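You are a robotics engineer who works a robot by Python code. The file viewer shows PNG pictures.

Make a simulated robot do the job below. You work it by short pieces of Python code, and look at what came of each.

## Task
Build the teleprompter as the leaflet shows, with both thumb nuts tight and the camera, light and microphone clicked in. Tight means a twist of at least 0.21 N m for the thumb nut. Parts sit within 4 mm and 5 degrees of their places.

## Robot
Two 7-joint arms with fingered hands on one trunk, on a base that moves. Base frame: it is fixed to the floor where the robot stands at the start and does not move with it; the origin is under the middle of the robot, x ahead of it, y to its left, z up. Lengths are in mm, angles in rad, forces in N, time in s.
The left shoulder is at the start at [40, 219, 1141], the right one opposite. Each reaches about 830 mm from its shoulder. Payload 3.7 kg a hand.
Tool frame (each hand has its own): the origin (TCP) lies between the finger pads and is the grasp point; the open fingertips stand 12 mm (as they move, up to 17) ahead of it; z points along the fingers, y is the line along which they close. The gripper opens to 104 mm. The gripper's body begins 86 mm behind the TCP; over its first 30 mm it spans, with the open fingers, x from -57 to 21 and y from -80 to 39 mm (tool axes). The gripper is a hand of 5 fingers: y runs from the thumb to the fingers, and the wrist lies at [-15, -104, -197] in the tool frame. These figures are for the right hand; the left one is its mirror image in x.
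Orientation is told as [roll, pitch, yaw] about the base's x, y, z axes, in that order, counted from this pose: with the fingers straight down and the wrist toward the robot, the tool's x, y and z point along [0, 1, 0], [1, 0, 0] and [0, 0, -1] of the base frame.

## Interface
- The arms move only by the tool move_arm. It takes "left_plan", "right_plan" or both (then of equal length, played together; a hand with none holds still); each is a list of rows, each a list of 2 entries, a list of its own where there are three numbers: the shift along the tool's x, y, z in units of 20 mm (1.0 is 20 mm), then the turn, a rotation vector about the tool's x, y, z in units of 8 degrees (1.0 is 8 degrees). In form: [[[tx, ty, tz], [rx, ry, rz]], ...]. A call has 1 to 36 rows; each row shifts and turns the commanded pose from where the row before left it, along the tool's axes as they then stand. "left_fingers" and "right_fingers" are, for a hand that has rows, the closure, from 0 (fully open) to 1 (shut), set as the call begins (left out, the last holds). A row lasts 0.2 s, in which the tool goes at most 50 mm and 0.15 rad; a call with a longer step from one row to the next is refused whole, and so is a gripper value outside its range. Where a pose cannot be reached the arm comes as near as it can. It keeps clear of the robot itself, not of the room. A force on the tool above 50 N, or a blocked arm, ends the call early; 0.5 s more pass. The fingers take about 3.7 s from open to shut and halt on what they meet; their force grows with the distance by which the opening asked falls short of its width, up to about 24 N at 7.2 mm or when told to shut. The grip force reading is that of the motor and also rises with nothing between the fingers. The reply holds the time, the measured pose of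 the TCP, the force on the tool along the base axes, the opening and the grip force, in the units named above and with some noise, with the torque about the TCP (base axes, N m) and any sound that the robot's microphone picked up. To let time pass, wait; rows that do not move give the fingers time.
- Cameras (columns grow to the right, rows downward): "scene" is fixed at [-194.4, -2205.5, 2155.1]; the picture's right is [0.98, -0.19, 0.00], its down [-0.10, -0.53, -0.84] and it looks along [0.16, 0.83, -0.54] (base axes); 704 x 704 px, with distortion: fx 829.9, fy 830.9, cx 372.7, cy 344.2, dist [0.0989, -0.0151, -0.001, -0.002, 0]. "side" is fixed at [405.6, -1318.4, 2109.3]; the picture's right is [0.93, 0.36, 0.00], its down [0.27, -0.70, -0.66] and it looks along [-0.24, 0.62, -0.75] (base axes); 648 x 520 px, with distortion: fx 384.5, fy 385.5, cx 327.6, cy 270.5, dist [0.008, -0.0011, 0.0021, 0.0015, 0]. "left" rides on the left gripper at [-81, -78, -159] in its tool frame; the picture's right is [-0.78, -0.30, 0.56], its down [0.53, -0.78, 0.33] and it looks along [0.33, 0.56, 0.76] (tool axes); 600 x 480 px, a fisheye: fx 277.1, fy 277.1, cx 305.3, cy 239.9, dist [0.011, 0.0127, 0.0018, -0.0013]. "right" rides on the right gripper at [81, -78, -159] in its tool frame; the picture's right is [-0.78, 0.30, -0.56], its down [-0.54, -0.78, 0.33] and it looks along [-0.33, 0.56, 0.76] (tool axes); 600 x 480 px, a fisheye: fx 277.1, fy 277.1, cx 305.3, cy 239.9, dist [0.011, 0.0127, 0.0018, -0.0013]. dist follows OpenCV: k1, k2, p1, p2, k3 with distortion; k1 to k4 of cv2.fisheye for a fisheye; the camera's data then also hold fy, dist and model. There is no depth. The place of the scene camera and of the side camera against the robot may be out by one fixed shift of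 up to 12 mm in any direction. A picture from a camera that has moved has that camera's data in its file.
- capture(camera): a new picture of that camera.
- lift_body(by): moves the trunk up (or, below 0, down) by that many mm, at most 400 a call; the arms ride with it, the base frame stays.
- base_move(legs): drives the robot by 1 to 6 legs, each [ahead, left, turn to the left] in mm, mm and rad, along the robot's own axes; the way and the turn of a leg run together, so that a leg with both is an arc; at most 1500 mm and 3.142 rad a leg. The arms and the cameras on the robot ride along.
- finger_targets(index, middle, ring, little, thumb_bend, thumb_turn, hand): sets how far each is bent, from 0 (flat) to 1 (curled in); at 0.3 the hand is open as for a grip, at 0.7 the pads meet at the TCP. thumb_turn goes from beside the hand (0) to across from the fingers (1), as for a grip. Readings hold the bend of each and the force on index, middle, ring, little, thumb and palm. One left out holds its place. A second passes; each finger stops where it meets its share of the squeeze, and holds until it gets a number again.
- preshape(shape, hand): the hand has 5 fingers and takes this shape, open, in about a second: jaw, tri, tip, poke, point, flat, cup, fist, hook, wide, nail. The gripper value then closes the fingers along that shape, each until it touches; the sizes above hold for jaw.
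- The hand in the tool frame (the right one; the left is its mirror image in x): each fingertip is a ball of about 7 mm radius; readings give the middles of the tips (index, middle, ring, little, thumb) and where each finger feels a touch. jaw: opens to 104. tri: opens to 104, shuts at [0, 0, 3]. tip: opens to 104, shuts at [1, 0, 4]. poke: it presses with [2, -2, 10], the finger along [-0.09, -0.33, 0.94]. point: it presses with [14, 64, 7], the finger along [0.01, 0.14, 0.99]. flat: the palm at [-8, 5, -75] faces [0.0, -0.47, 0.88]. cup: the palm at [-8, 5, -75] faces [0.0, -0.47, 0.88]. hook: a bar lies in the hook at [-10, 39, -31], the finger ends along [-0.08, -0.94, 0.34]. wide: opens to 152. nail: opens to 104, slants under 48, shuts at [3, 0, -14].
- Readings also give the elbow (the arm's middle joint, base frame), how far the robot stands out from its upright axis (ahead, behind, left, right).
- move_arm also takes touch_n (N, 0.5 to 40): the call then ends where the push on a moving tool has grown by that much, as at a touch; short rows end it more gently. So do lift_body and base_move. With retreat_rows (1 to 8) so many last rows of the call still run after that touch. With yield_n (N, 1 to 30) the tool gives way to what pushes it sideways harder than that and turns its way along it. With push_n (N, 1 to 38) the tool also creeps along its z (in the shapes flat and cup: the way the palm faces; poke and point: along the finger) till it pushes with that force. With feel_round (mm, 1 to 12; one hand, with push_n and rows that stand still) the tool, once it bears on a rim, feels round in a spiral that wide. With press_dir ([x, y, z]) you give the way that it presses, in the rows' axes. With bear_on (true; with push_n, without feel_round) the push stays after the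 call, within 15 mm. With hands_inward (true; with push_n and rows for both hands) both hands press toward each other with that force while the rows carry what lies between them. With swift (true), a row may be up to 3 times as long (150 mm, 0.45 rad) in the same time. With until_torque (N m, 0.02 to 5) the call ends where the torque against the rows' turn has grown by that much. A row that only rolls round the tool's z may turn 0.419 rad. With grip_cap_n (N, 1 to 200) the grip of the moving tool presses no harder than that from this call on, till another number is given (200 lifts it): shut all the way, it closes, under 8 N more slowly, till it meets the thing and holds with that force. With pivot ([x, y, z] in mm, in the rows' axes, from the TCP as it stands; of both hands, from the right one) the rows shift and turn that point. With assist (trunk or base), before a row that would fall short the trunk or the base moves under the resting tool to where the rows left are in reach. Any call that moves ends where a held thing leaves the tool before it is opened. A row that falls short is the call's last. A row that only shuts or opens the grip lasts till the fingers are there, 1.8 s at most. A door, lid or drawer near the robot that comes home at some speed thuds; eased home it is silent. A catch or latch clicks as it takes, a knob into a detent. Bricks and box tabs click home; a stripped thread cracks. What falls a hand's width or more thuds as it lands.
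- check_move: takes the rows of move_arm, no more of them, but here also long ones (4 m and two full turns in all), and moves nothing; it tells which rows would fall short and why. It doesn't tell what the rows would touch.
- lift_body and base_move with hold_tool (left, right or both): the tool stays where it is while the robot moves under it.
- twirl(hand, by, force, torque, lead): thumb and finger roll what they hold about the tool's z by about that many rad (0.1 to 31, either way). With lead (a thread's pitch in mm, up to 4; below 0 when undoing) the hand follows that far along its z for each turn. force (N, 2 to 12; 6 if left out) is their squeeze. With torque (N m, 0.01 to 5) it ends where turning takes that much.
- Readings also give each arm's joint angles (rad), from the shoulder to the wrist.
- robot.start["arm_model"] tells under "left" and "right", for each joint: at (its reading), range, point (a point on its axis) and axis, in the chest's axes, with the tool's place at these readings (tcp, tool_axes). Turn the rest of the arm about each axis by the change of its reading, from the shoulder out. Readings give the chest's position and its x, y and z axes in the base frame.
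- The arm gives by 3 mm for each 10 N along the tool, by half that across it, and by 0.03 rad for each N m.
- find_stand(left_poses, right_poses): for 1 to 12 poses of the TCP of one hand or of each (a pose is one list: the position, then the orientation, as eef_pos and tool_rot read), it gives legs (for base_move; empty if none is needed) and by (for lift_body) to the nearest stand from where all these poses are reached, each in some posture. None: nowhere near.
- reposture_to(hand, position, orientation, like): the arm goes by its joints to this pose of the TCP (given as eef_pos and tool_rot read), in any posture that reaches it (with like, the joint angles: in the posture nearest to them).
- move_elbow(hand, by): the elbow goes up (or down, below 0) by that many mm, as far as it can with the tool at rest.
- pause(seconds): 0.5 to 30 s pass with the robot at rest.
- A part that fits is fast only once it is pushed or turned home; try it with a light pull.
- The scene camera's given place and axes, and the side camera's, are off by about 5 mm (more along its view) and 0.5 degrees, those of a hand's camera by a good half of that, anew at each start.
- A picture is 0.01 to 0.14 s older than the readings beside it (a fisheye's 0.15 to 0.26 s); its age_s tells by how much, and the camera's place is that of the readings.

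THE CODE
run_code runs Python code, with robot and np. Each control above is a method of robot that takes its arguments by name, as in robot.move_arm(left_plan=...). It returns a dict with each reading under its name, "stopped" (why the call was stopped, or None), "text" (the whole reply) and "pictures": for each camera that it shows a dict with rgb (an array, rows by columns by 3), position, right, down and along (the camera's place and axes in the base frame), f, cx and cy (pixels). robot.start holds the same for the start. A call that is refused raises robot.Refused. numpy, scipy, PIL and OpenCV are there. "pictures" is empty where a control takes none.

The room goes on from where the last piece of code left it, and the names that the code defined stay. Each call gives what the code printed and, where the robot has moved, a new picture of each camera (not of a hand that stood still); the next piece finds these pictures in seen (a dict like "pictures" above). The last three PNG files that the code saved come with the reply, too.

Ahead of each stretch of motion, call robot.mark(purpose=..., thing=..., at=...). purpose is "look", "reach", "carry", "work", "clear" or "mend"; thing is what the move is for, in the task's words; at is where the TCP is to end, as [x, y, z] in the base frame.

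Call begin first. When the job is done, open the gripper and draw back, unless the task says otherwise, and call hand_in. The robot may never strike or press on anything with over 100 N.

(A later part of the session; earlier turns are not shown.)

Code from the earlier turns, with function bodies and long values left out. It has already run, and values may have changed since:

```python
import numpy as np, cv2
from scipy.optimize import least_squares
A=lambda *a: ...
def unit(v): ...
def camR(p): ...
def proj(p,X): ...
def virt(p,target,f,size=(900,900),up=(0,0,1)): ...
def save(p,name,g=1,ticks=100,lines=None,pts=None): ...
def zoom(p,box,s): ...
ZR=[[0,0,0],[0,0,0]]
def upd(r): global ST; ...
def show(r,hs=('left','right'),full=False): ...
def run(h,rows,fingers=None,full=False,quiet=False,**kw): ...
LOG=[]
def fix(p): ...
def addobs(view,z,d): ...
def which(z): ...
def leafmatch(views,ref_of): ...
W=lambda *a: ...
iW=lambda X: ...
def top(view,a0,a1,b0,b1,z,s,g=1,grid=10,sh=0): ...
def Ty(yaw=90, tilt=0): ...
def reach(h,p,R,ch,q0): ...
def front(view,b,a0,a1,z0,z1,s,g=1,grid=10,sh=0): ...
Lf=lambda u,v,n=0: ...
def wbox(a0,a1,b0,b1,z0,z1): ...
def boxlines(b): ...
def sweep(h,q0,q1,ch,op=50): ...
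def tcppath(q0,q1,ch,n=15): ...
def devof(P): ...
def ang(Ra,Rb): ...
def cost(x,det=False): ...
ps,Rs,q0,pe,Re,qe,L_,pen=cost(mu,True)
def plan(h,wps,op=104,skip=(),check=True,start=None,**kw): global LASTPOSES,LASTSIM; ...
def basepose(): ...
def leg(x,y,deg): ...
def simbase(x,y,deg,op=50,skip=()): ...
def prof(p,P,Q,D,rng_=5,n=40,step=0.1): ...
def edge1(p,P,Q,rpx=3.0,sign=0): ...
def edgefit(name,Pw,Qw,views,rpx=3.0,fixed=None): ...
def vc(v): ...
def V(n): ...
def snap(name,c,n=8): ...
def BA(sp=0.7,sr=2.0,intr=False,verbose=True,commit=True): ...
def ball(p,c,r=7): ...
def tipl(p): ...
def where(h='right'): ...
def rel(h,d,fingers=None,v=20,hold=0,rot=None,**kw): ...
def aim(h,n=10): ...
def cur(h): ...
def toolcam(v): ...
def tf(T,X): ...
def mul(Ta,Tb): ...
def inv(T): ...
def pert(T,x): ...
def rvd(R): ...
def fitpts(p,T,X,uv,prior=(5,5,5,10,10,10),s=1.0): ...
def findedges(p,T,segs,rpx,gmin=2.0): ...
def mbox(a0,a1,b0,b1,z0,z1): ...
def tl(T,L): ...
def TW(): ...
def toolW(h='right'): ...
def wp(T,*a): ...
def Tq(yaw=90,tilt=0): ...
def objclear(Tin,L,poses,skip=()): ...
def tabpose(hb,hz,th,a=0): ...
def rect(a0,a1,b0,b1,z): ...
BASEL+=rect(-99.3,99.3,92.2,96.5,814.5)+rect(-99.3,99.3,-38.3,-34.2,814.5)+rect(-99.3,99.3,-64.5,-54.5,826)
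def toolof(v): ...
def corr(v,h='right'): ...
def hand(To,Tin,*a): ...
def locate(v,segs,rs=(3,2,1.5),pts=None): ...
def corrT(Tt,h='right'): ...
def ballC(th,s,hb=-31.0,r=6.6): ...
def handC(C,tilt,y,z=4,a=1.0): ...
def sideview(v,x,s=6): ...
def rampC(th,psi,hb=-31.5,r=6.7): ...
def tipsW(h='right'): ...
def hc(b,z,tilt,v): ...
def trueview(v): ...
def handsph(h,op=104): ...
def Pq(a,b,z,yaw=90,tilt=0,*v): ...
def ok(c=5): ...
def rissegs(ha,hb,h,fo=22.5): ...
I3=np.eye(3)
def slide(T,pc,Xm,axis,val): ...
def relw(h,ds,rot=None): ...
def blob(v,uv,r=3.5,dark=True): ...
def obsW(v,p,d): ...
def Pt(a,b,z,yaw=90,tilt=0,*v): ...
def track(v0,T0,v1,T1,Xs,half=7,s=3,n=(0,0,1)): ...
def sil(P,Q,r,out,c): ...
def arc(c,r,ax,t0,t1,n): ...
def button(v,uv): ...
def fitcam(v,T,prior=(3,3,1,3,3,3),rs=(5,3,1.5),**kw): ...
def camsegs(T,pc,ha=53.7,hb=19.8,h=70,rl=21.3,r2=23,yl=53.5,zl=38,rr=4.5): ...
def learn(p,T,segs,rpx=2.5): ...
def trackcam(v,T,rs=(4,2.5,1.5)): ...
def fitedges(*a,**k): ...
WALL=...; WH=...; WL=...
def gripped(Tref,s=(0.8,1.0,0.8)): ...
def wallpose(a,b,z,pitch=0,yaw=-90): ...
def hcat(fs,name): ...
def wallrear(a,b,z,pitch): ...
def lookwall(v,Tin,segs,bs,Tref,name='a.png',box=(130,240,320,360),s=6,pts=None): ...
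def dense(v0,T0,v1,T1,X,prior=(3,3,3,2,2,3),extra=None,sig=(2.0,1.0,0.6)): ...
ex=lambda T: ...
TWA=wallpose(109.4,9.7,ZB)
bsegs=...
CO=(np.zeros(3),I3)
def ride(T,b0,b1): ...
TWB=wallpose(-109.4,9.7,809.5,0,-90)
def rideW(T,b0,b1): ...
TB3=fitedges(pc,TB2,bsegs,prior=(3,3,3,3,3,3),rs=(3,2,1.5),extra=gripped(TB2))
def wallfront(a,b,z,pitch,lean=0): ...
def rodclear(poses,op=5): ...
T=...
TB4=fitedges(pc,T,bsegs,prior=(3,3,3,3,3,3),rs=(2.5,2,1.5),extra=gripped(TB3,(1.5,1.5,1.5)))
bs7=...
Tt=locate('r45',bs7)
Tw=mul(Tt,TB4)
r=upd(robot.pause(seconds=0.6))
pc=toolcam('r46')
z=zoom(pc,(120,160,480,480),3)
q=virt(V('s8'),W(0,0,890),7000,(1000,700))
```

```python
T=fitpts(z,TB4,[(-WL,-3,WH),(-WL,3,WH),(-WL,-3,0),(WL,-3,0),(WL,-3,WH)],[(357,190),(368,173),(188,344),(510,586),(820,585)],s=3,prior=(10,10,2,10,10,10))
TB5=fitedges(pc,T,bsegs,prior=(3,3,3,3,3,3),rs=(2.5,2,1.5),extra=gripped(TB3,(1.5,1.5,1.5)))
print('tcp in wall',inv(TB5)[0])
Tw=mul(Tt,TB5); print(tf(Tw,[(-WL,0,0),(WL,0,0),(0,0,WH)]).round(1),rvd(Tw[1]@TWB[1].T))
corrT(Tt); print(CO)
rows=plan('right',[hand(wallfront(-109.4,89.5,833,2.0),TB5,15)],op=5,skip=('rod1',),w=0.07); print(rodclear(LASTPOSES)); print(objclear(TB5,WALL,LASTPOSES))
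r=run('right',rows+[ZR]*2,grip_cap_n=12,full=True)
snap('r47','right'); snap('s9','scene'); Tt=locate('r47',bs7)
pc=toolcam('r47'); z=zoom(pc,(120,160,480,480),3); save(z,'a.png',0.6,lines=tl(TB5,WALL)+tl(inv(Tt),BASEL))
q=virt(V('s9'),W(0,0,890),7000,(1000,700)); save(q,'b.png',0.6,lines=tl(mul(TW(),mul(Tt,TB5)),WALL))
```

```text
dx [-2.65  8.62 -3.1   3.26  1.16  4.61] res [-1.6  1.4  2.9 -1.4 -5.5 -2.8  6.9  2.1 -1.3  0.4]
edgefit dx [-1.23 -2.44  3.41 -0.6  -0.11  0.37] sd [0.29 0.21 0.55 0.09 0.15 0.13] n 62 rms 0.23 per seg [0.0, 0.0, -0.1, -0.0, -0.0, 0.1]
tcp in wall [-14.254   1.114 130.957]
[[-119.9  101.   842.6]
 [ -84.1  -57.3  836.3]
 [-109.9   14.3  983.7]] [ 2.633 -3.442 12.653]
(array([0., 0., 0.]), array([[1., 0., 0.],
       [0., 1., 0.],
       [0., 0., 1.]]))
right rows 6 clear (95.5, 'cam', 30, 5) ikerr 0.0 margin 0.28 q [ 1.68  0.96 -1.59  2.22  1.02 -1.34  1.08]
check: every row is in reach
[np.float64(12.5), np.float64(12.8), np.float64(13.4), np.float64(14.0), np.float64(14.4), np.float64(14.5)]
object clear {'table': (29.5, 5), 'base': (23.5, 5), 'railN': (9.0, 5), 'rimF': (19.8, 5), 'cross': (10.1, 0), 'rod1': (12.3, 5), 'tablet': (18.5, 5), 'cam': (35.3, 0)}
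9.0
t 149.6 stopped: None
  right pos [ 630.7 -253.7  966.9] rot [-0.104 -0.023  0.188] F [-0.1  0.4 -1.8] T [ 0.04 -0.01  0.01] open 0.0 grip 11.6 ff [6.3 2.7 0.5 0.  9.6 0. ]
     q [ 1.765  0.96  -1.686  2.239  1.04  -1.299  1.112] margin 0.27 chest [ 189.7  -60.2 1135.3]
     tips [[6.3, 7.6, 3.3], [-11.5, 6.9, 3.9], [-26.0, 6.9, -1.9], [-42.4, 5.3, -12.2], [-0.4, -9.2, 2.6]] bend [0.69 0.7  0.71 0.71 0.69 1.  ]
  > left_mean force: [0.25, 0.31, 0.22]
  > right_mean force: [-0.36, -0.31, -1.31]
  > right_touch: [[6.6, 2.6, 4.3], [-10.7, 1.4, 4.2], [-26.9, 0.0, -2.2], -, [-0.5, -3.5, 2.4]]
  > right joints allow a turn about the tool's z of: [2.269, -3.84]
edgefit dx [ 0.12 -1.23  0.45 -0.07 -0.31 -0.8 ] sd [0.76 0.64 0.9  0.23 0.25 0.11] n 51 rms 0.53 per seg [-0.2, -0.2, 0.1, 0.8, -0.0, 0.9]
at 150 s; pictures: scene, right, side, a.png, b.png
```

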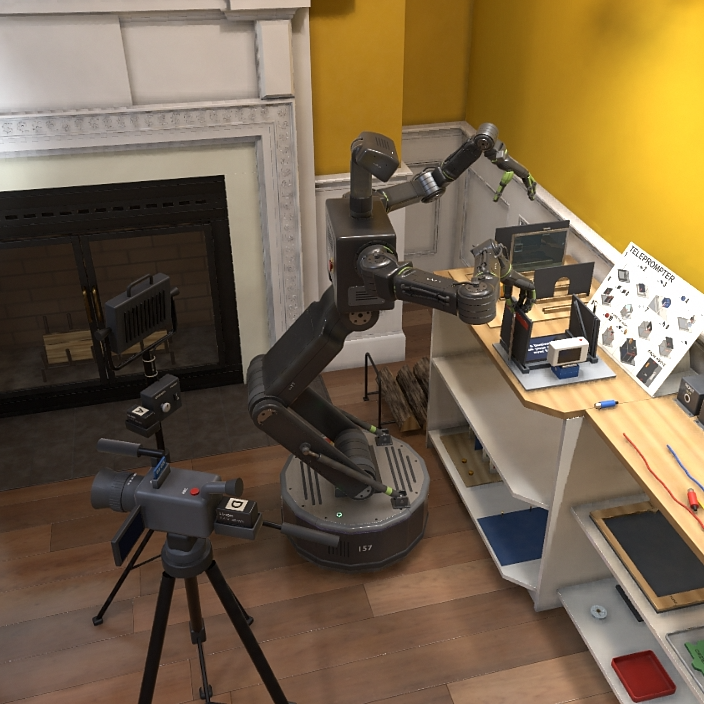

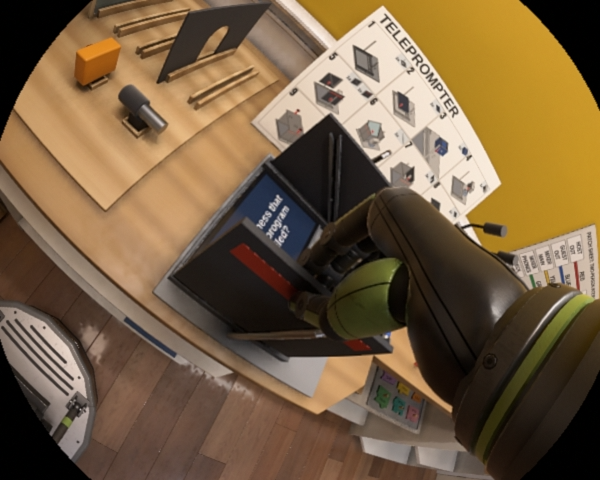

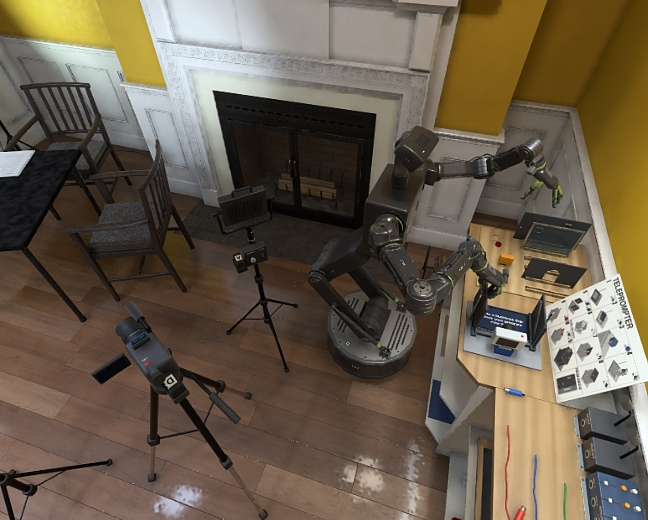

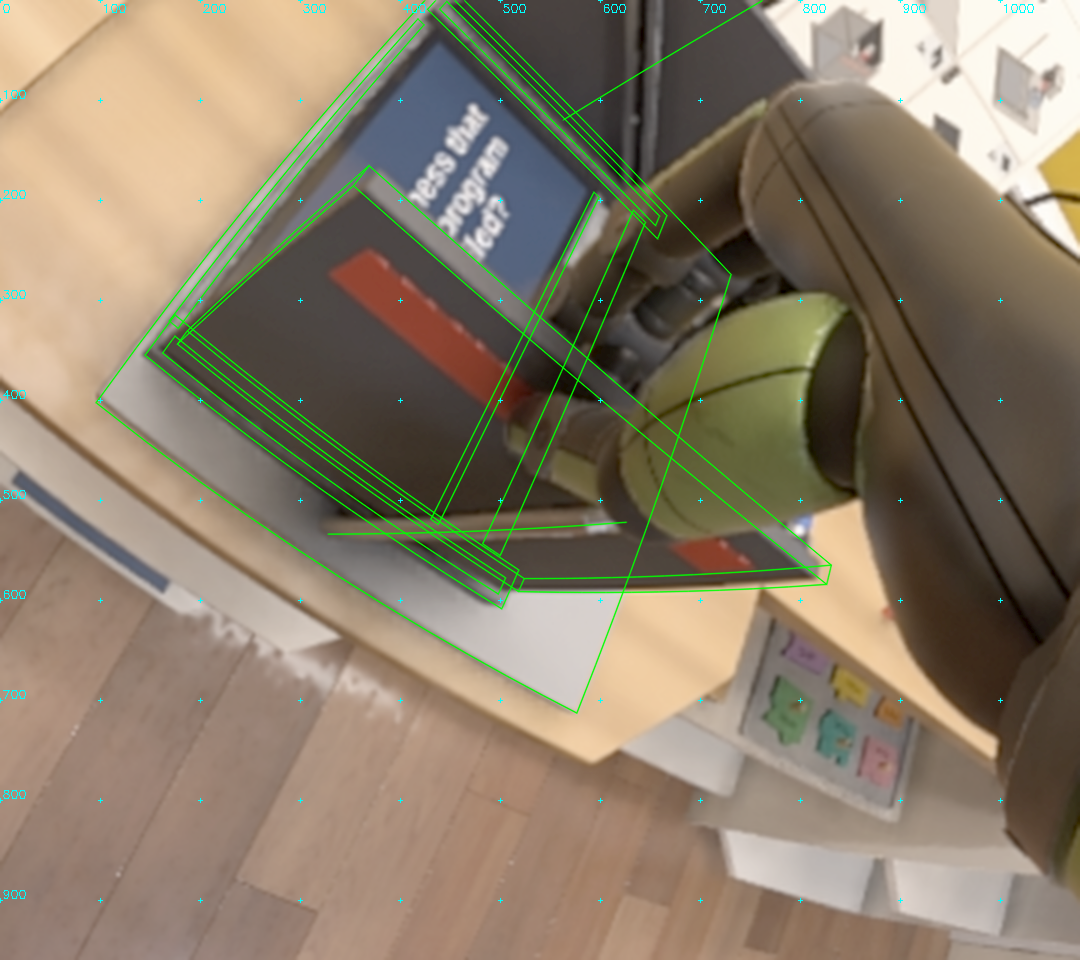

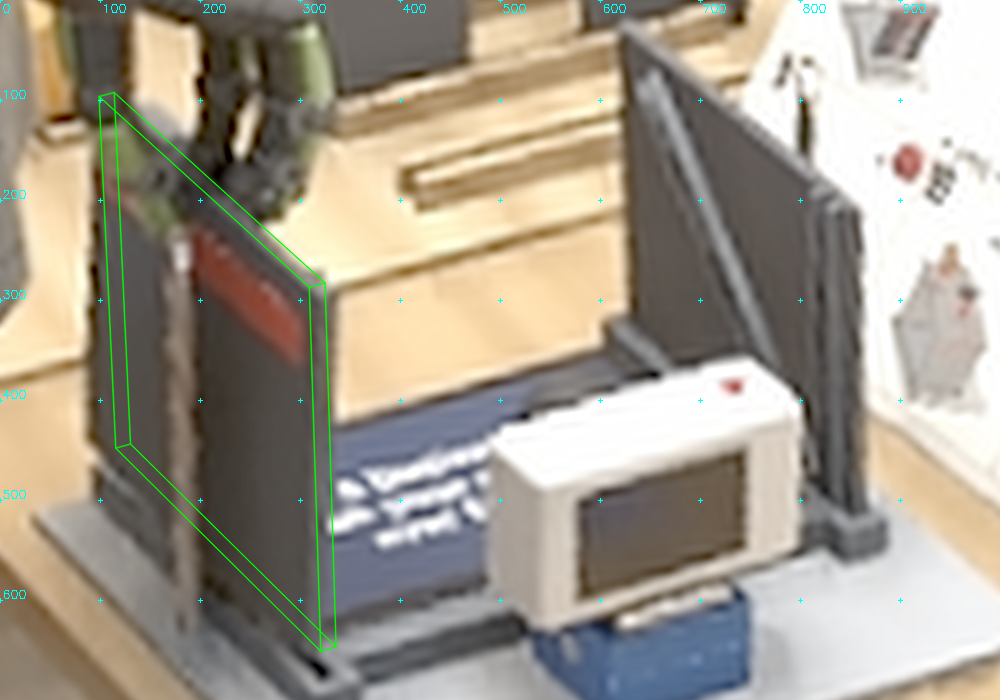

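```python
def rodsegs(v,a,z0,z1,r=3.5):
    c=iW(V(v)['position']); d=unit(A(a,0,0)-A(c[0],c[1],0)); n=A(-d[1],d[0],0)
    return [(A(a,0,z0)+s*r*n,A(a,0,z1)+s*r*n) for s in(1,-1)]
bs8=[((-139.3,-145,809.5),(-139.3,97,809.5)),((-136,-148.6,809.5),(-75,-148.6,809.5)),((-137,100,809.5),(100,100,809.5))]
T=fitpts(z,TB5,[(-WL,-3,WH),(-WL,3,WH),(-WL,-3,0),(WL,-3,0),(WL,-3,WH)],[(359,189),(371,171),(153,350),(495,592),(814,580)],s=3,prior=(10,10,2,10,10,10))
bs_=[s for i,s in enumerate(bsegs)]
TB6=fitedges(pc,T,bsegs,prior=(3,3,3,3,3,3),rs=(2,1.5),extra=gripped(TB5,(1.5,1.5,1.0)))
Tt=locate('r47',bs8+rodsegs('r47',-127.4,850,955))
def wrep(Tt,Tin): Tw=mul(Tt,Tin); print(tf(Tw,[(-WL,0,0),(WL,0,0),(0,0,WH)]).round(1).tolist(),rvd(Tw[1]@TWB[1].T).round(1),'tcp in wall',inv(Tin)[0].round(1))
wrep(Tt,TB6)
r=upd(robot.pause(seconds=0.5)); show(r,('right',),True)
snap('r48','right'); snap('s10','scene'); pc=toolcam('r48'); z=zoom(pc,(120,160,480,480),3)
TB7=fitedges(pc,TB6,bsegs,prior=(3,3,3,3,3,3),rs=(3,2,1.5),extra=gripped(TB5,(1.5,1.5,1.0))); wrep(Tt,TB7)
save(z,'a.png',0.5,lines=tl(TB7,WALL)+tl(inv(Tt),BASEL)); save(z,'c.png',0.45)
q=virt(V('s10'),W(0,0,890),7000,(1000,700)); save(q,'b.png',0.6,lines=tl(mul(TW(),mul(Tt,TB7)),WALL))
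```

```text
dx [-5.94 -6.08 -1.08 -2.39  2.71  1.44] res [-1.2  1.4  1.4 -1.2 -0.8 -1.   1.2  0.8  0.2 -0.2]
edgefit dx [-0.15  0.76  1.18  0.17  0.3   0.09] sd [0.31 0.21 0.51 0.1  0.15 0.12] n 65 rms 0.47 per seg [-0.0, -0.1, 0.5, -0.1, 0.0, -0.3]
edgefit dx [-2.88  1.63  3.87  0.1  -0.3  -0.11] sd [0.65 0.37 0.79 0.17 0.23 0.08] n 71 rms 0.2 per seg [0.1, -0.0, -0.1, 0.1, 0.2]
[[-118.6, 99.6, 840.8], [-114.2, -62.7, 836.9], [-111.1, 15.1, 983.4]] [1.4 2.1 1.6] tcp in wall [-15.    1.6 130.4]
t 150.1 stopped: None
  right pos [ 630.6 -253.5  966.8] rot [-0.102 -0.021  0.19 ] F [-0.1  0.3 -2. ] T [0.   0.   0.02] open 0.0 grip 12.1 ff [6.4 2.6 0.5 0.  9.6 0. ]
     q [ 1.765  0.96  -1.686  2.239  1.04  -1.297  1.11 ] margin 0.27 chest [ 189.8  -60.1 1135.3]
     tips [[6.3, 7.6, 3.3], [-11.5, 6.9, 3.9], [-26.0, 6.9, -1.9], [-42.4, 5.3, -12.2], [-0.4, -9.2, 2.6]] bend [0.7  0.7  0.71 0.71 0.69 1.  ]
  > left_mean force: [0.19, 0.0, 0.09]
  > right_mean force: [-0.51, -0.15, -2.0]
  > right_touch: [[7.0, 3.3, 4.7], [-10.8, 1.2, 4.0], [-27.2, -0.6, -2.1], -, [-0.7, -3.8, 2.2]]
edgefit dx [-1.04  0.92 -1.02  0.19  0.48  0.96] sd [0.34 0.22 0.52 0.1  0.15 0.12] n 64 rms 0.47 per seg [0.1, 0.2, -0.6, -0.1, 0.0, 0.2]
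[[-119.1, 100.6, 840.5], [-112.1, -61.6, 835.2], [-110.6, 14.9, 982.4]] [1.9 1.9 2.5] tcp in wall [-15.    1.4 131.3]
at 150 s; pictures: scene, side, a.png, c.png, b.png
```

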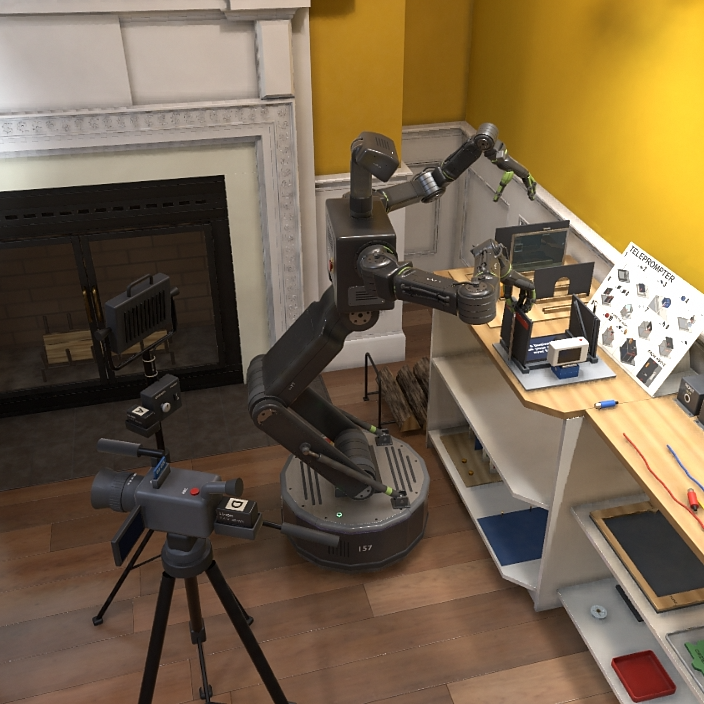

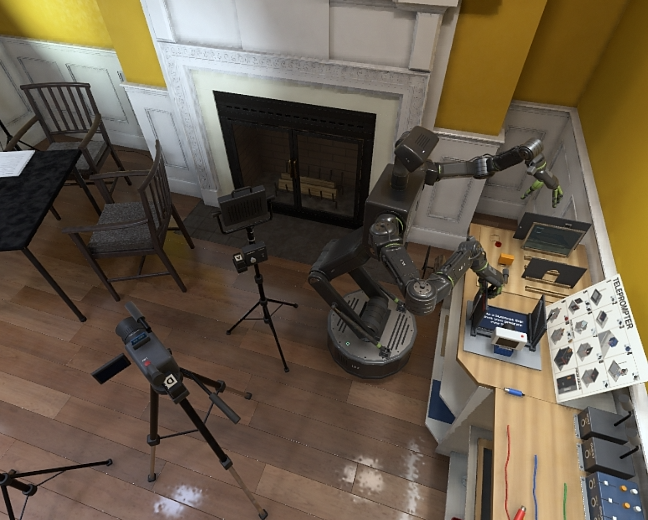

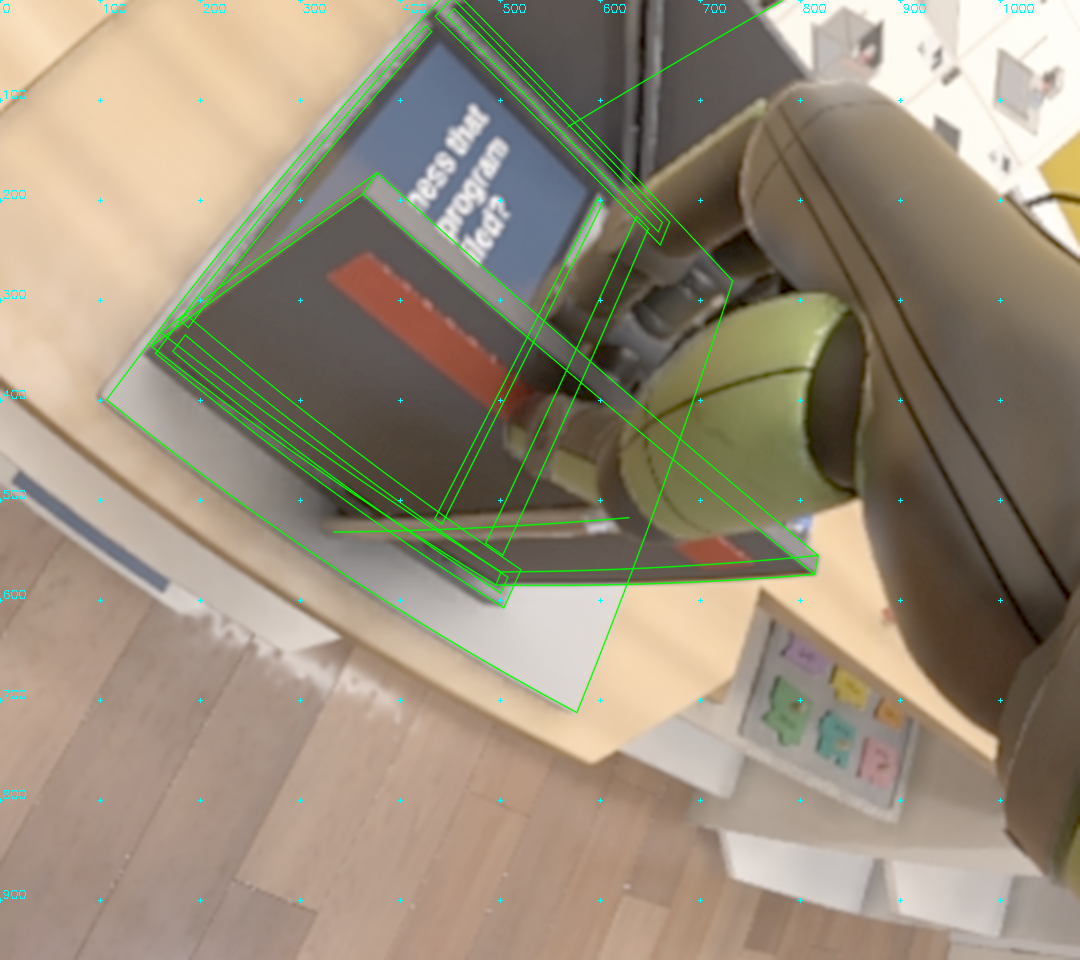

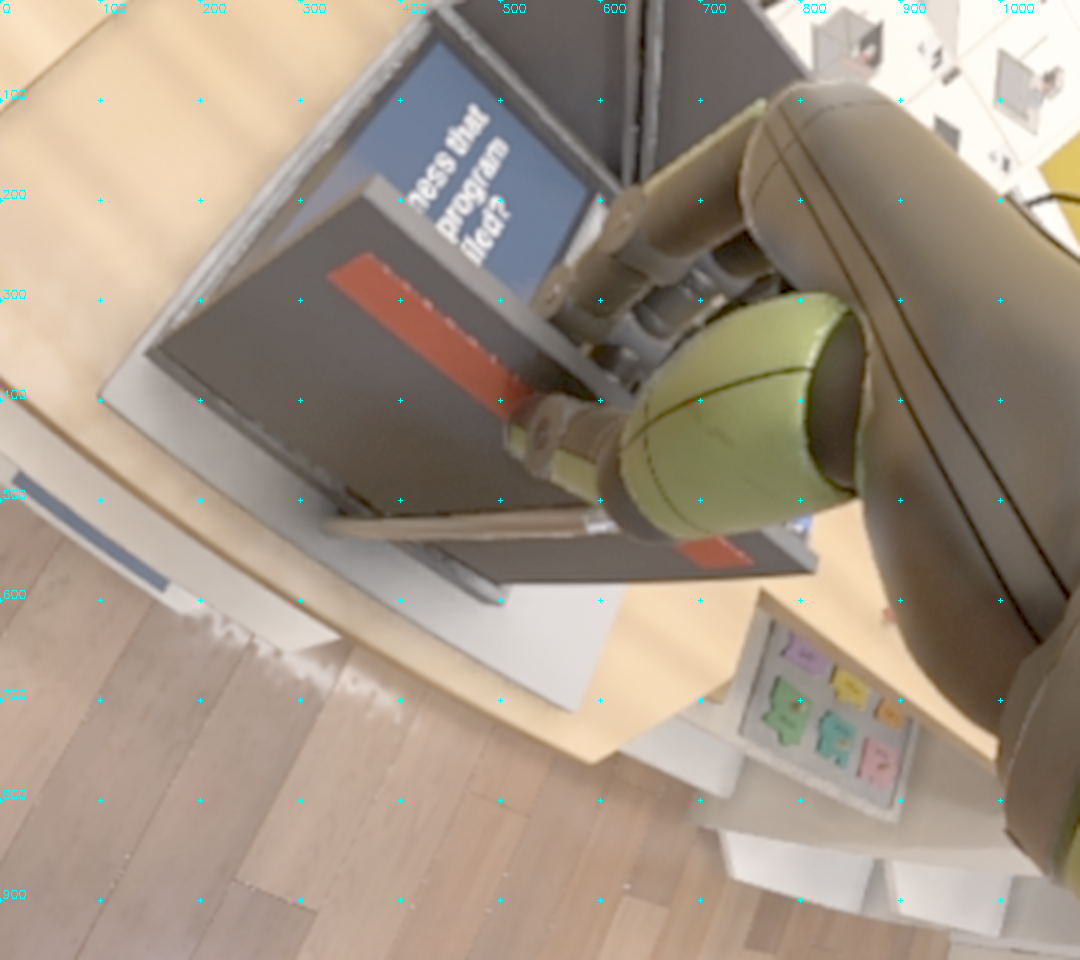

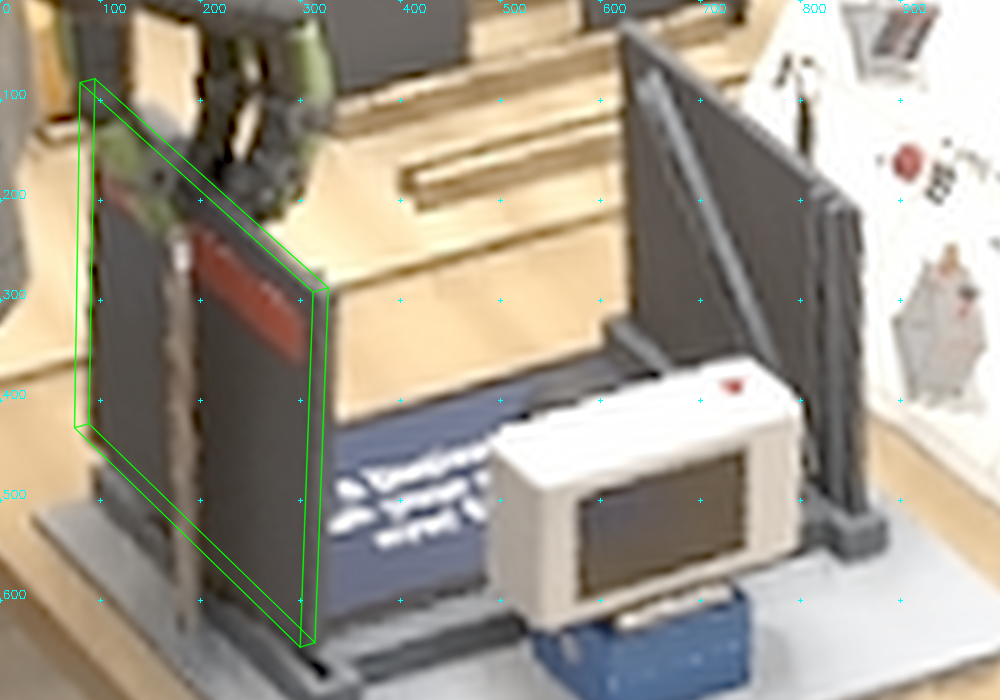

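```python
bs8=[((-139.3,-145,809.5),(-139.3,97,809.5)),((-136,-148.6,809.5),(-75,-148.6,809.5)),((-137,100,809.5),(-120,100,809.5)),((99.3,20,824),(99.3,90,824))]
Tt=locate('r48',bs8+rodsegs('r48',-127.4,850,955),rs=(2,1.5)); print(Tt[0],toolW()[0])
T=fitpts(z,TB7,[(-WL,-3,WH),(-WL,3,WH),(-WL,-3,0),(WL,-3,0),(WL,-3,WH),(WL,3,WH)],[(362,192),(376,174),(149,349),(493,584),(815,572),(817,555)],s=3,prior=(10,10,1,10,10,10)); wrep(Tt,T)
TB7=fitedges(pc,T,bsegs,prior=(3,3,3,3,3,3),rs=(1.5,1.2),extra=gripped(TB5,(1.5,1.5,1.0))); wrep(Tt,TB7)
X,U,N,si=findedges(pc,TB7,bsegs,1.5); e=((proj(pc,tf(TB7,X))-U)*N).sum(1)
for k in range(6): print(k,e[si==k].round(1))
z=zoom(pc,(140,200,410,410),4.5)
save(z,'a.png',0.5,lines=tl(TB7,WALL)+tl(inv(Tt),BASEL))
q=virt(V('s10'),W(-100,0,890),8000,(700,800)); save(q,'b.png',0.6,lines=tl(mul(TW(),mul(Tt,TB7)),WALL)+tl(TW(),BASEL))
```

```text
edgefit dx [-1.31  0.53  0.42 -0.09 -0.04 -0.14] sd [0.54 0.3  0.67 0.14 0.19 0.1 ] n 57 rms 0.17 per seg [-0.1, -0.1, 0.3, 0.1, -0.2, 0.1]
[-108.964   28.67   966.245] [-108.264   27.396  965.967]
dx [-0.33 -0.85  0.03 -0.37  0.1   0.22] res [ 0.   1.9  0.1 -1.4 -0.7 -1.2  1.4  1.4 -1.1  0.6  0.3 -1.3]
[[-119.4, 98.6, 837.3], [-111.7, -63.5, 832.2], [-109.1, 13.3, 979.2]] [1.7 2.5 2.8] tcp in wall [-14.9   1.5 131.3]
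edgefit dx [ 0.48  0.86 -0.18  0.32 -0.15 -0.26] sd [0.35 0.22 0.53 0.1  0.15 0.12] n 62 rms 0.41 per seg [-0.0, 0.2, -0.6, -0.1, 0.0, 0.1]
[[-118.2, 98.2, 836.8], [-111.2, -64.0, 832.2], [-109.1, 13.3, 979.1]] [1.6 2.2 2.5] tcp in wall [-15.    1.3 131.5]
0 [ 0.   0.5  0.  -0.2 -0.4 -0.2 -0.2  0.   0.1  0.2]
1 [0.2 0.1 0.  0.2 0.1 0.  0.1 0.2 0.1 0.4 0.5 0.7]
2 [ 0.1 -0.6 -0.8 -0.6 -0.6 -0.9]
3 [ 0.3  0.2  0.   0.  -0.1  0.  -0.2  0.1  0.9  0.3  1.1  0.7 -0.9  0.5 -0.9 -0.6 -0.6 -0.6]
4 [ 0.2  0.2  0.2  0.2  0.2  0.1  0.1  0.  -0.1  0.  -0.1 -0.2 -0.1 -0.2]
5 [0.1 0.1 0.2]
at 150 s; pictures: scene, side, a.png, b.png
```

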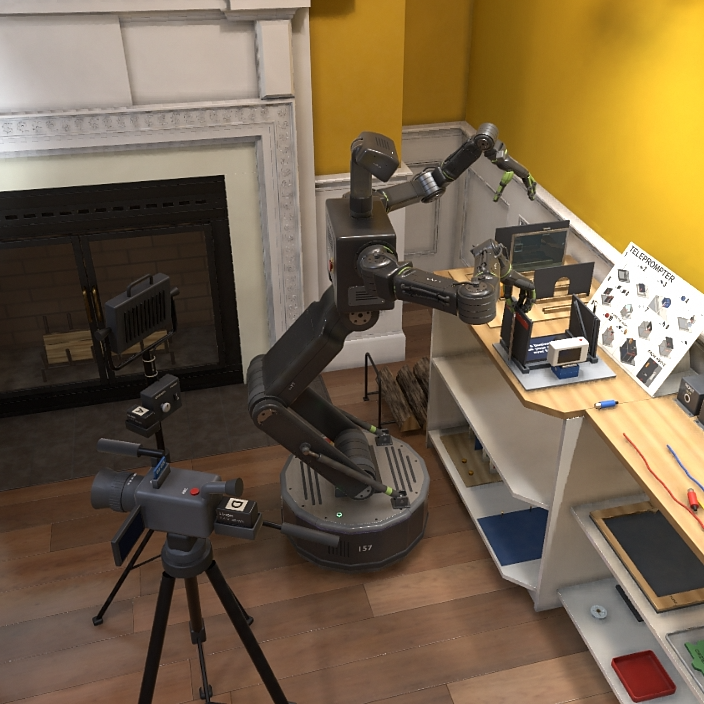

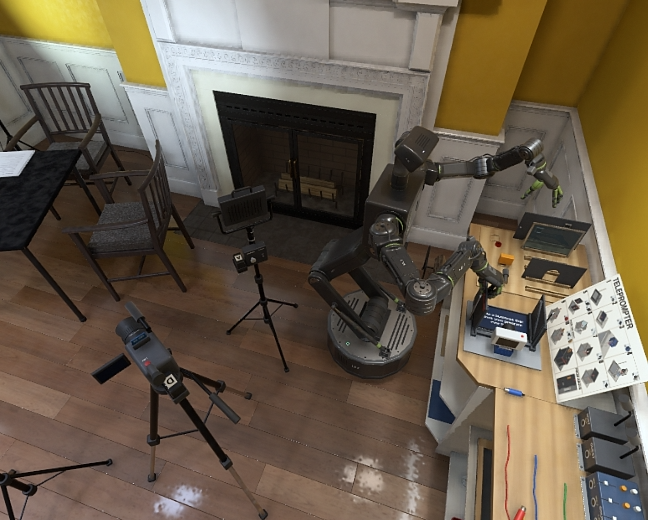

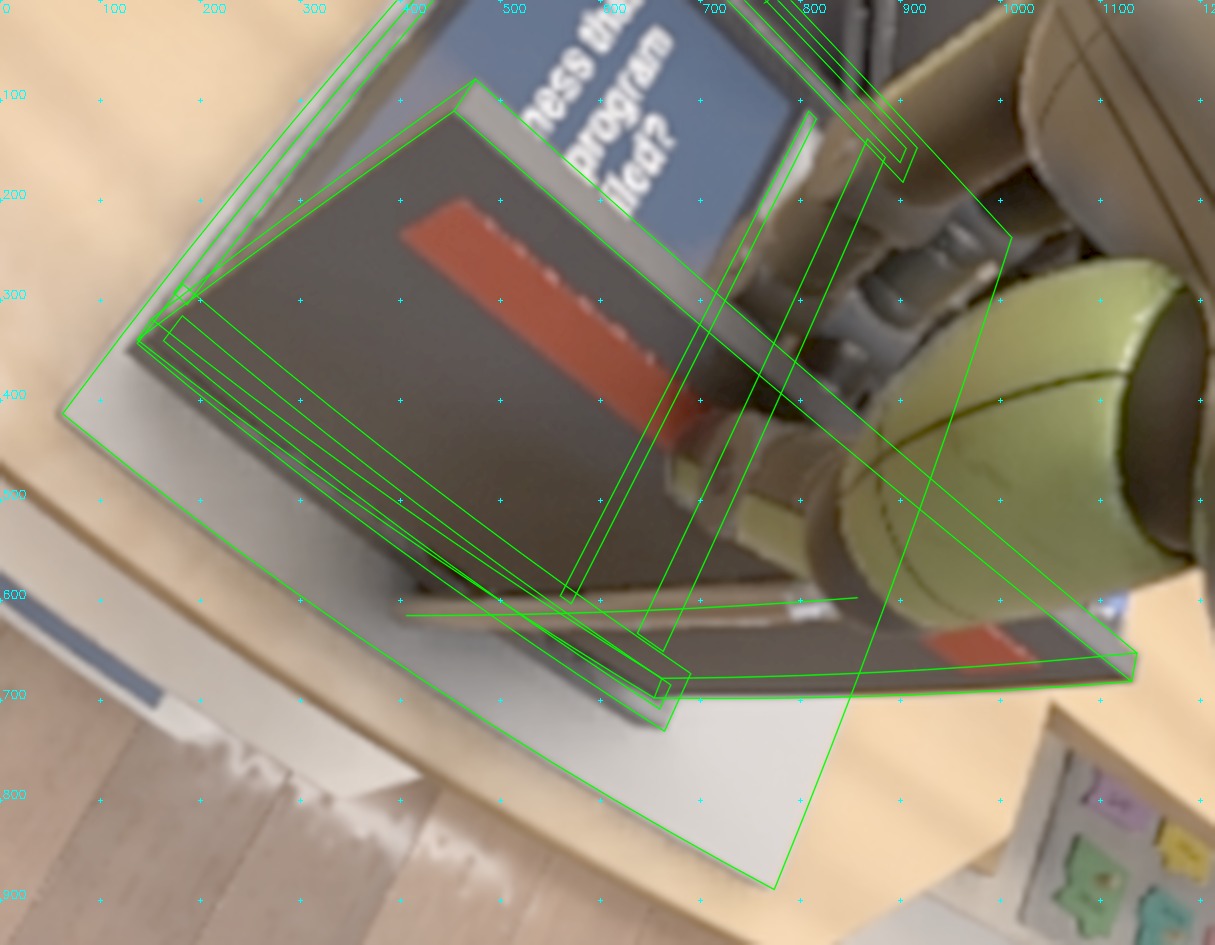

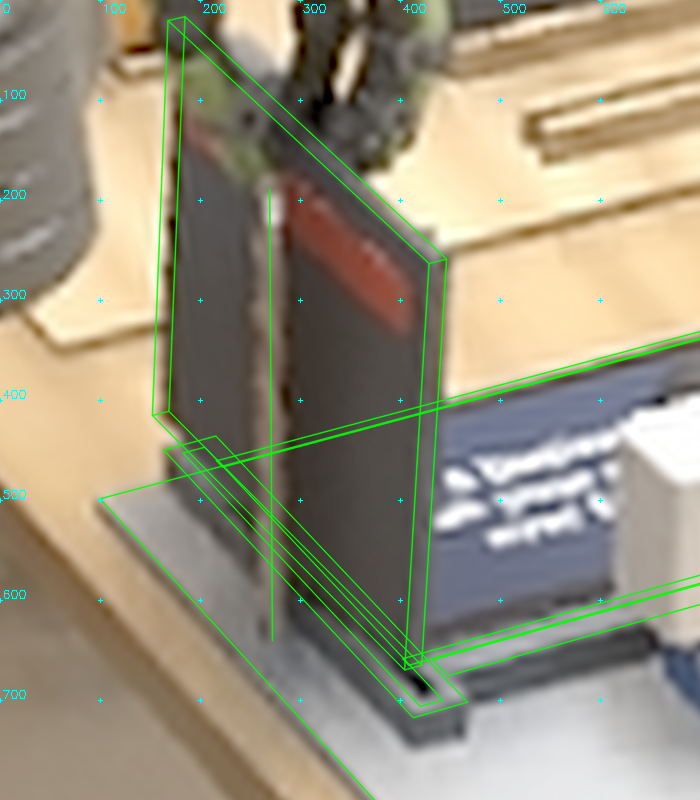

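```python
src='''
def camin(p,T):
    """camera p (given in frame F) expressed in the frame whose pose in F is T"""
    q=dict(p); q.pop('nom',None); q['position']=(p['position']-T[0])@T[1]; q['right'],q['down'],q['along']=camR(p)@T[1]; return q
def VW(v): return camin(V(v),TW())
def fitmulti(L,T,prior=(3,3,3,3,3,3),rs=(2,1.5,1.2),extra=None,verbose=True):
    x=np.zeros(6)
    for rpx in rs:
        M=[findedges(p,pert(T,x),sg,rpx) for p,sg,s in L]
        def f(x):
            Tx=pert(T,x); return np.concatenate([((proj(p,tf(Tx,m[0]))-m[1])*m[2]).sum(1)/s for (p,sg,s),m in zip(L,M)]+[x/A(prior),extra(Tx) if extra else []])
        r=least_squares(f,x,loss='soft_l1',f_scale=1.5); x=r.x
    if verbose:
        print('multi dx',x.round(2),'sd',np.sqrt(np.diag(np.linalg.pinv(r.jac.T@r.jac))).round(2)); Tx=pert(T,x)
        for (p,sg,s),m in zip(L,M):
            e=((proj(p,tf(Tx,m[0]))-m[1])*m[2]).sum(1); print('   n',len(e),'rms',np.sqrt((e**2).mean()).round(2),{int(k):round(float(e[m[3]==k].mean()),2) for k in np.unique(m[3])})
    return pert(T,x)
'''
open('lib9.py','w').write(src); exec(src)
sb=[((-139.3,-145,809.5),(-139.3,97,809.5)),((-120,-148.6,809.5),(135,-148.6,809.5)),((-137,100,809.5),(-122,100,809.5)),((-80,100,813),(90,100,813)),((139.3,-145,809.5),(139.3,-70,809.5))]
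ps=VW('s10'); X,U,N,si=findedges(ps,(np.zeros(3),I3),sb,1.5); e=((proj(ps,X)-U)*N).sum(1); print([(k,e[si==k].mean().round(2),N[si==k].mean(0).round(1)) for k in np.unique(si)])
ssegs=[((-WL,-3,5),(-WL,-3,110)),((WL,3,25),(WL,3,140))]
hs=[bsegs[i] for i in (0,1,2,4,5)]
TB8=fitmulti([(pc,hs,0.5),(camin(ps,Tt),ssegs,0.2)],TB7,extra=gripped(TB5,(1.5,1.5,1.0))); wrep(Tt,TB8)
save(z,'a.png',0.5,lines=tl(TB8,WALL)[:1]+tl(TB8,WALL)[1:]);save(z,'c.png',0.4)
save(q,'b.png',0.6,lines=tl(mul(TW(),mul(Tt,TB8)),WALL))
```

```text
[(np.int64(0), np.float64(-0.09), array([ 0.8, -0.6])), (np.int64(1), np.float64(-0.24), array([0.2, 1. ])), (np.int64(2), np.float64(0.0), array([0.1, 1. ])), (np.int64(3), np.float64(-0.42), array([0.1, 1. ])), (np.int64(4), np.float64(-0.25), array([ 0.7, -0.7]))]
multi dx [ 1.18  1.53 -0.7   0.39 -0.37 -0.32] sd [0.27 0.31 0.51 0.21 0.15 0.1 ]
   n 46 rms 0.35 {0: 0.21, 1: 0.12, 2: -0.39, 3: -0.17, 4: 0.15}
   n 8 rms 0.4 {0: -0.05, 1: -0.45}
[[-116.2, 97.1, 835.5], [-110.1, -65.1, 832.0], [-108.6, 13.0, 978.3]] [1.2 1.8 2.2] tcp in wall [-15.4   0.6 132.3]
at 150 s; pictures: a.png, c.png, b.png
```

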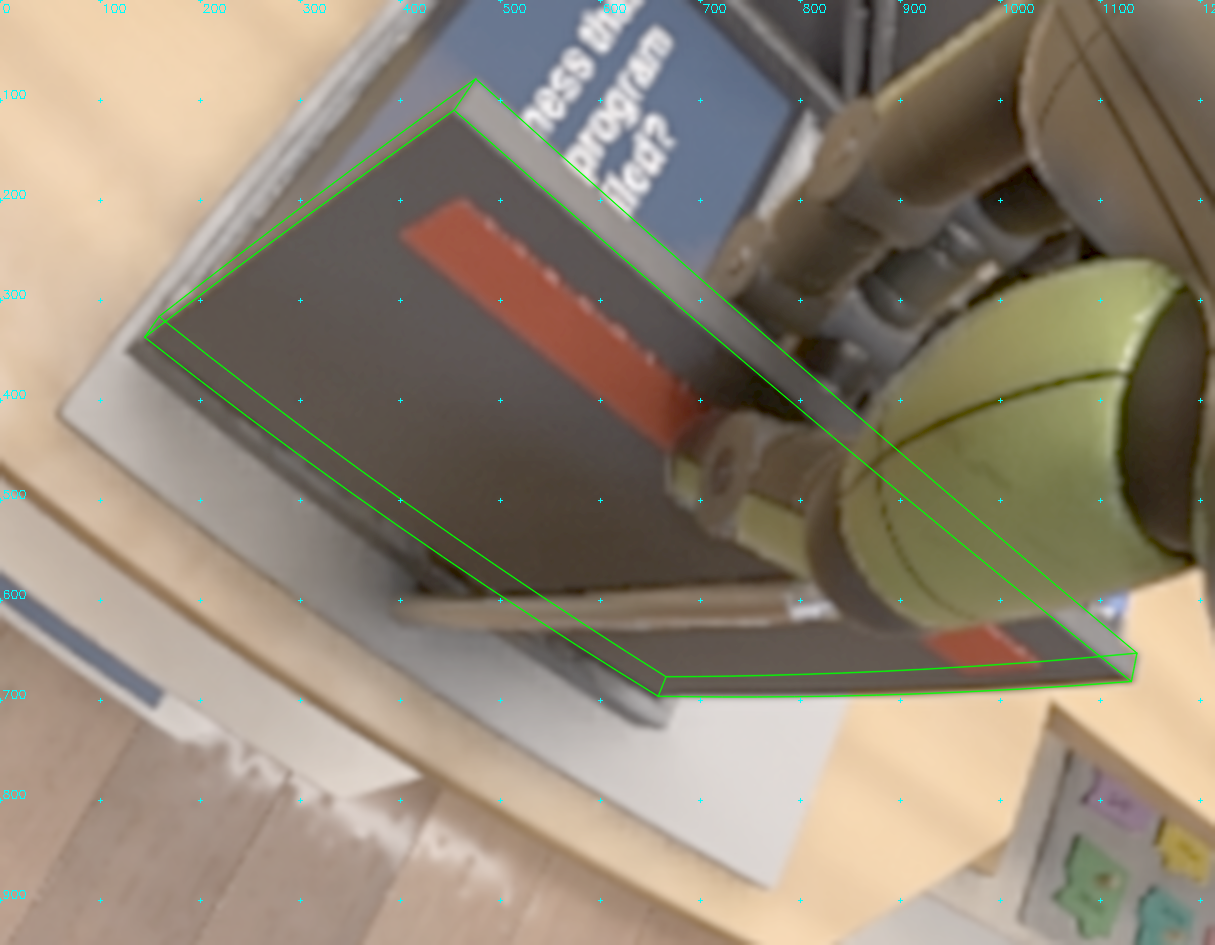

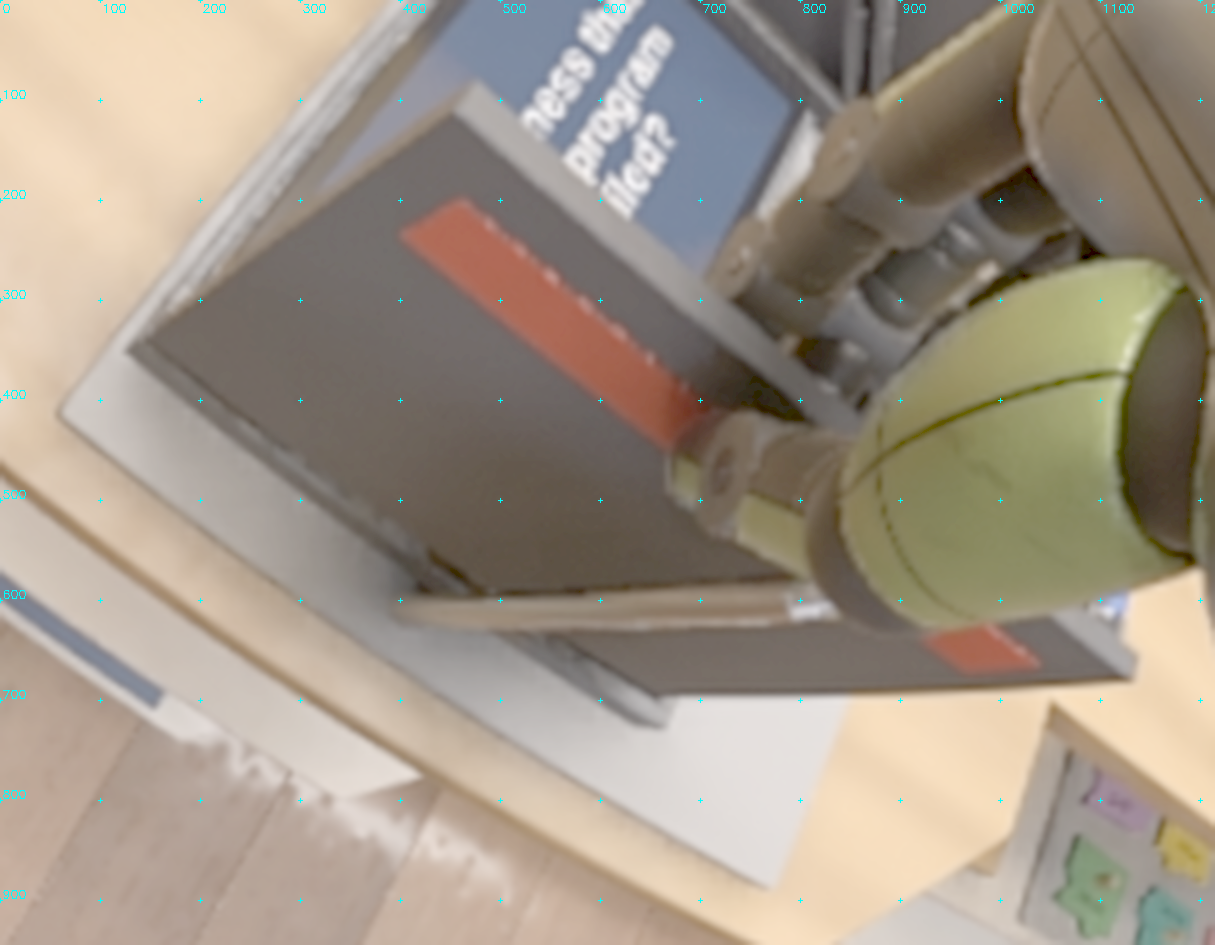

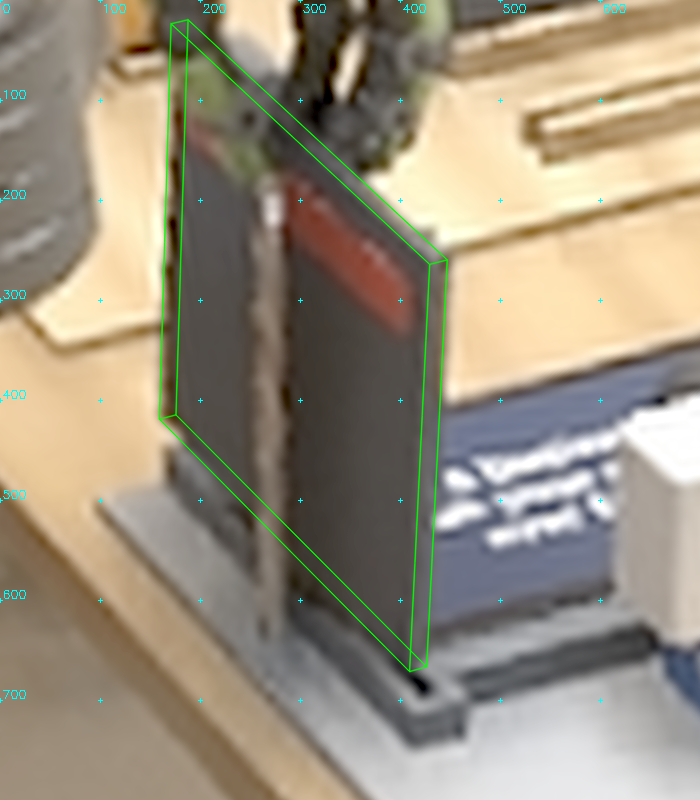

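```python
hs=[((-WL,3,10),(-WL,3,WH-4)),((-WL,-3,70),(-WL,-3,WH-4))]+[bsegs[i] for i in (1,2,4,5)]+[((55,-3,0),(78,-3,0))]
TB8=fitmulti([(pc,hs,0.5),(camin(ps,Tt),ssegs,0.25)],TB8,rs=(1.2,1.0),extra=gripped(TB5,(1.5,1.5,1.0))); wrep(Tt,TB8)
CO=corrT(Tt); print(CO)
rows=plan('right',[hand(wallrear(-109.4,-69.5,827,2.5),TB8,8)],op=5,skip=('rod1',),w=0.04); print(rodclear(LASTPOSES+[hand(TWB,TB8),hand(wallrear(-109.4,-72,819,2.5),TB8)]))
r=run('right',rows+[ZR],full=True)
def wlook(rn,sn,Tin,rs=(2,1.5,1.0),hs_=None):
    global pc,ps,Tt,z
    snap(rn,'right'); snap(sn,'scene'); pc=toolcam(rn); ps=VW(sn)
    Tt=locate(rn,bs8+rodsegs(rn,-127.4,850,950),rs=(2,1.5))
    T=fitmulti([(pc,hs_ or hs,0.5),(camin(ps,Tt),ssegs,0.25)],Tin,rs=rs,extra=gripped(Tin,(1.5,1.5,0.8))); wrep(Tt,T)
    z=zoom(pc,(140,200,410,410),4.5); save(z,'a.png',0.5,lines=tl(T,WALL)+tl(inv(Tt),BASEL)); save(z,'c.png',0.4)
    q=virt(V(sn),W(-100,0,890),8000,(700,800)); save(q,'b.png',0.6,lines=tl(mul(TW(),mul(Tt,T)),WALL)); return T
TB9=wlook('r49','s11',TB8)
```

```text
multi dx [ 0.61  0.39  0.56  0.25 -0.32 -0.04] sd [0.31 0.31 0.45 0.17 0.14 0.1 ]
   n 49 rms 0.3 {0: 0.1, 1: 0.06, 2: 0.15, 3: -0.36, 4: -0.11, 5: -0.17, 6: 0.42}
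   n 8 rms 0.42 {0: 0.04, 1: -0.44}
[[-115.7, 96.5, 835.6], [-109.7, -65.7, 833.0], [-108.8, 13.2, 978.9]] [0.9 1.5 2.1] tcp in wall [-15.2   0.7 131.8]
(array([ 0.7  , -1.274, -0.278]), array([[ 1.   , -0.003, -0.001],
       [ 0.003,  1.   ,  0.001],
       [ 0.001, -0.001,  1.   ]]))
right rows 4 clear (87.9, 'cam', 30, 3) ikerr 0.0 margin 0.27 q [ 1.68  1.   -1.62  2.24  0.99 -1.3   1.12]
check: every row is in reach
[np.float64(13.6), np.float64(10.7), np.float64(8.0), np.float64(6.8), np.float64(10.9), np.float64(4.0)]
t 151.3 stopped: None
  right pos [ 630.9 -259.6  961.8] rot [-0.082 -0.054  0.153] F [ 0.3 -0.1 -1.6] T [ 0.01 -0.01  0.01] open 2.3 grip 12.0 ff [6.4 2.8 0.1 0.2 9.5 0. ]
     q [ 1.742  0.995 -1.689  2.26   0.986 -1.281  1.152] margin 0.25 chest [ 189.6  -60.2 1135.3]
     tips [[6.3, 7.6, 3.3], [-9.7, 7.2, 3.7], [-26.8, 9.3, -1.4], [-41.9, 5.1, -13.1], [-0.4, -9.2, 2.6]] bend [0.7  0.7  0.69 0.71 0.69 1.  ]
  > right_touch: [[6.7, 2.6, 3.7], [-10.9, 1.7, 3.3], -, -, [0.0, -4.2, 2.9]]
  > right joints allow a turn about the tool's z of: [1.92, -3.84]
edgefit dx [-2.07  0.34 -0.43 -0.24  0.06  0.02] sd [0.52 0.34 0.67 0.16 0.19 0.1 ] n 58 rms 0.21 per seg [-0.0, -0.0, 0.3, 0.1, -0.2, 0.1]
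multi dx [ 0.41 -1.38 -1.3  -1.16 -0.14  0.88] sd [0.46 0.35 0.63 0.21 0.24 0.12]
   n 42 rms 0.37 {0: 0.14, 1: 0.05, 2: -0.14, 3: 0.36, 4: -0.02, 6: -1.0}
   n 7 rms 0.32 {0: -0.05, 1: -0.48}
[[-112.2, 92.2, 831.1], [-108.8, -70.1, 825.5], [-107.7, 6.1, 972.9]] [2.  1.1 1.2] tcp in wall [-15.3  -0.3 133.2]
at 151 s; pictures: scene, right, side, a.png, c.png, b.png
```

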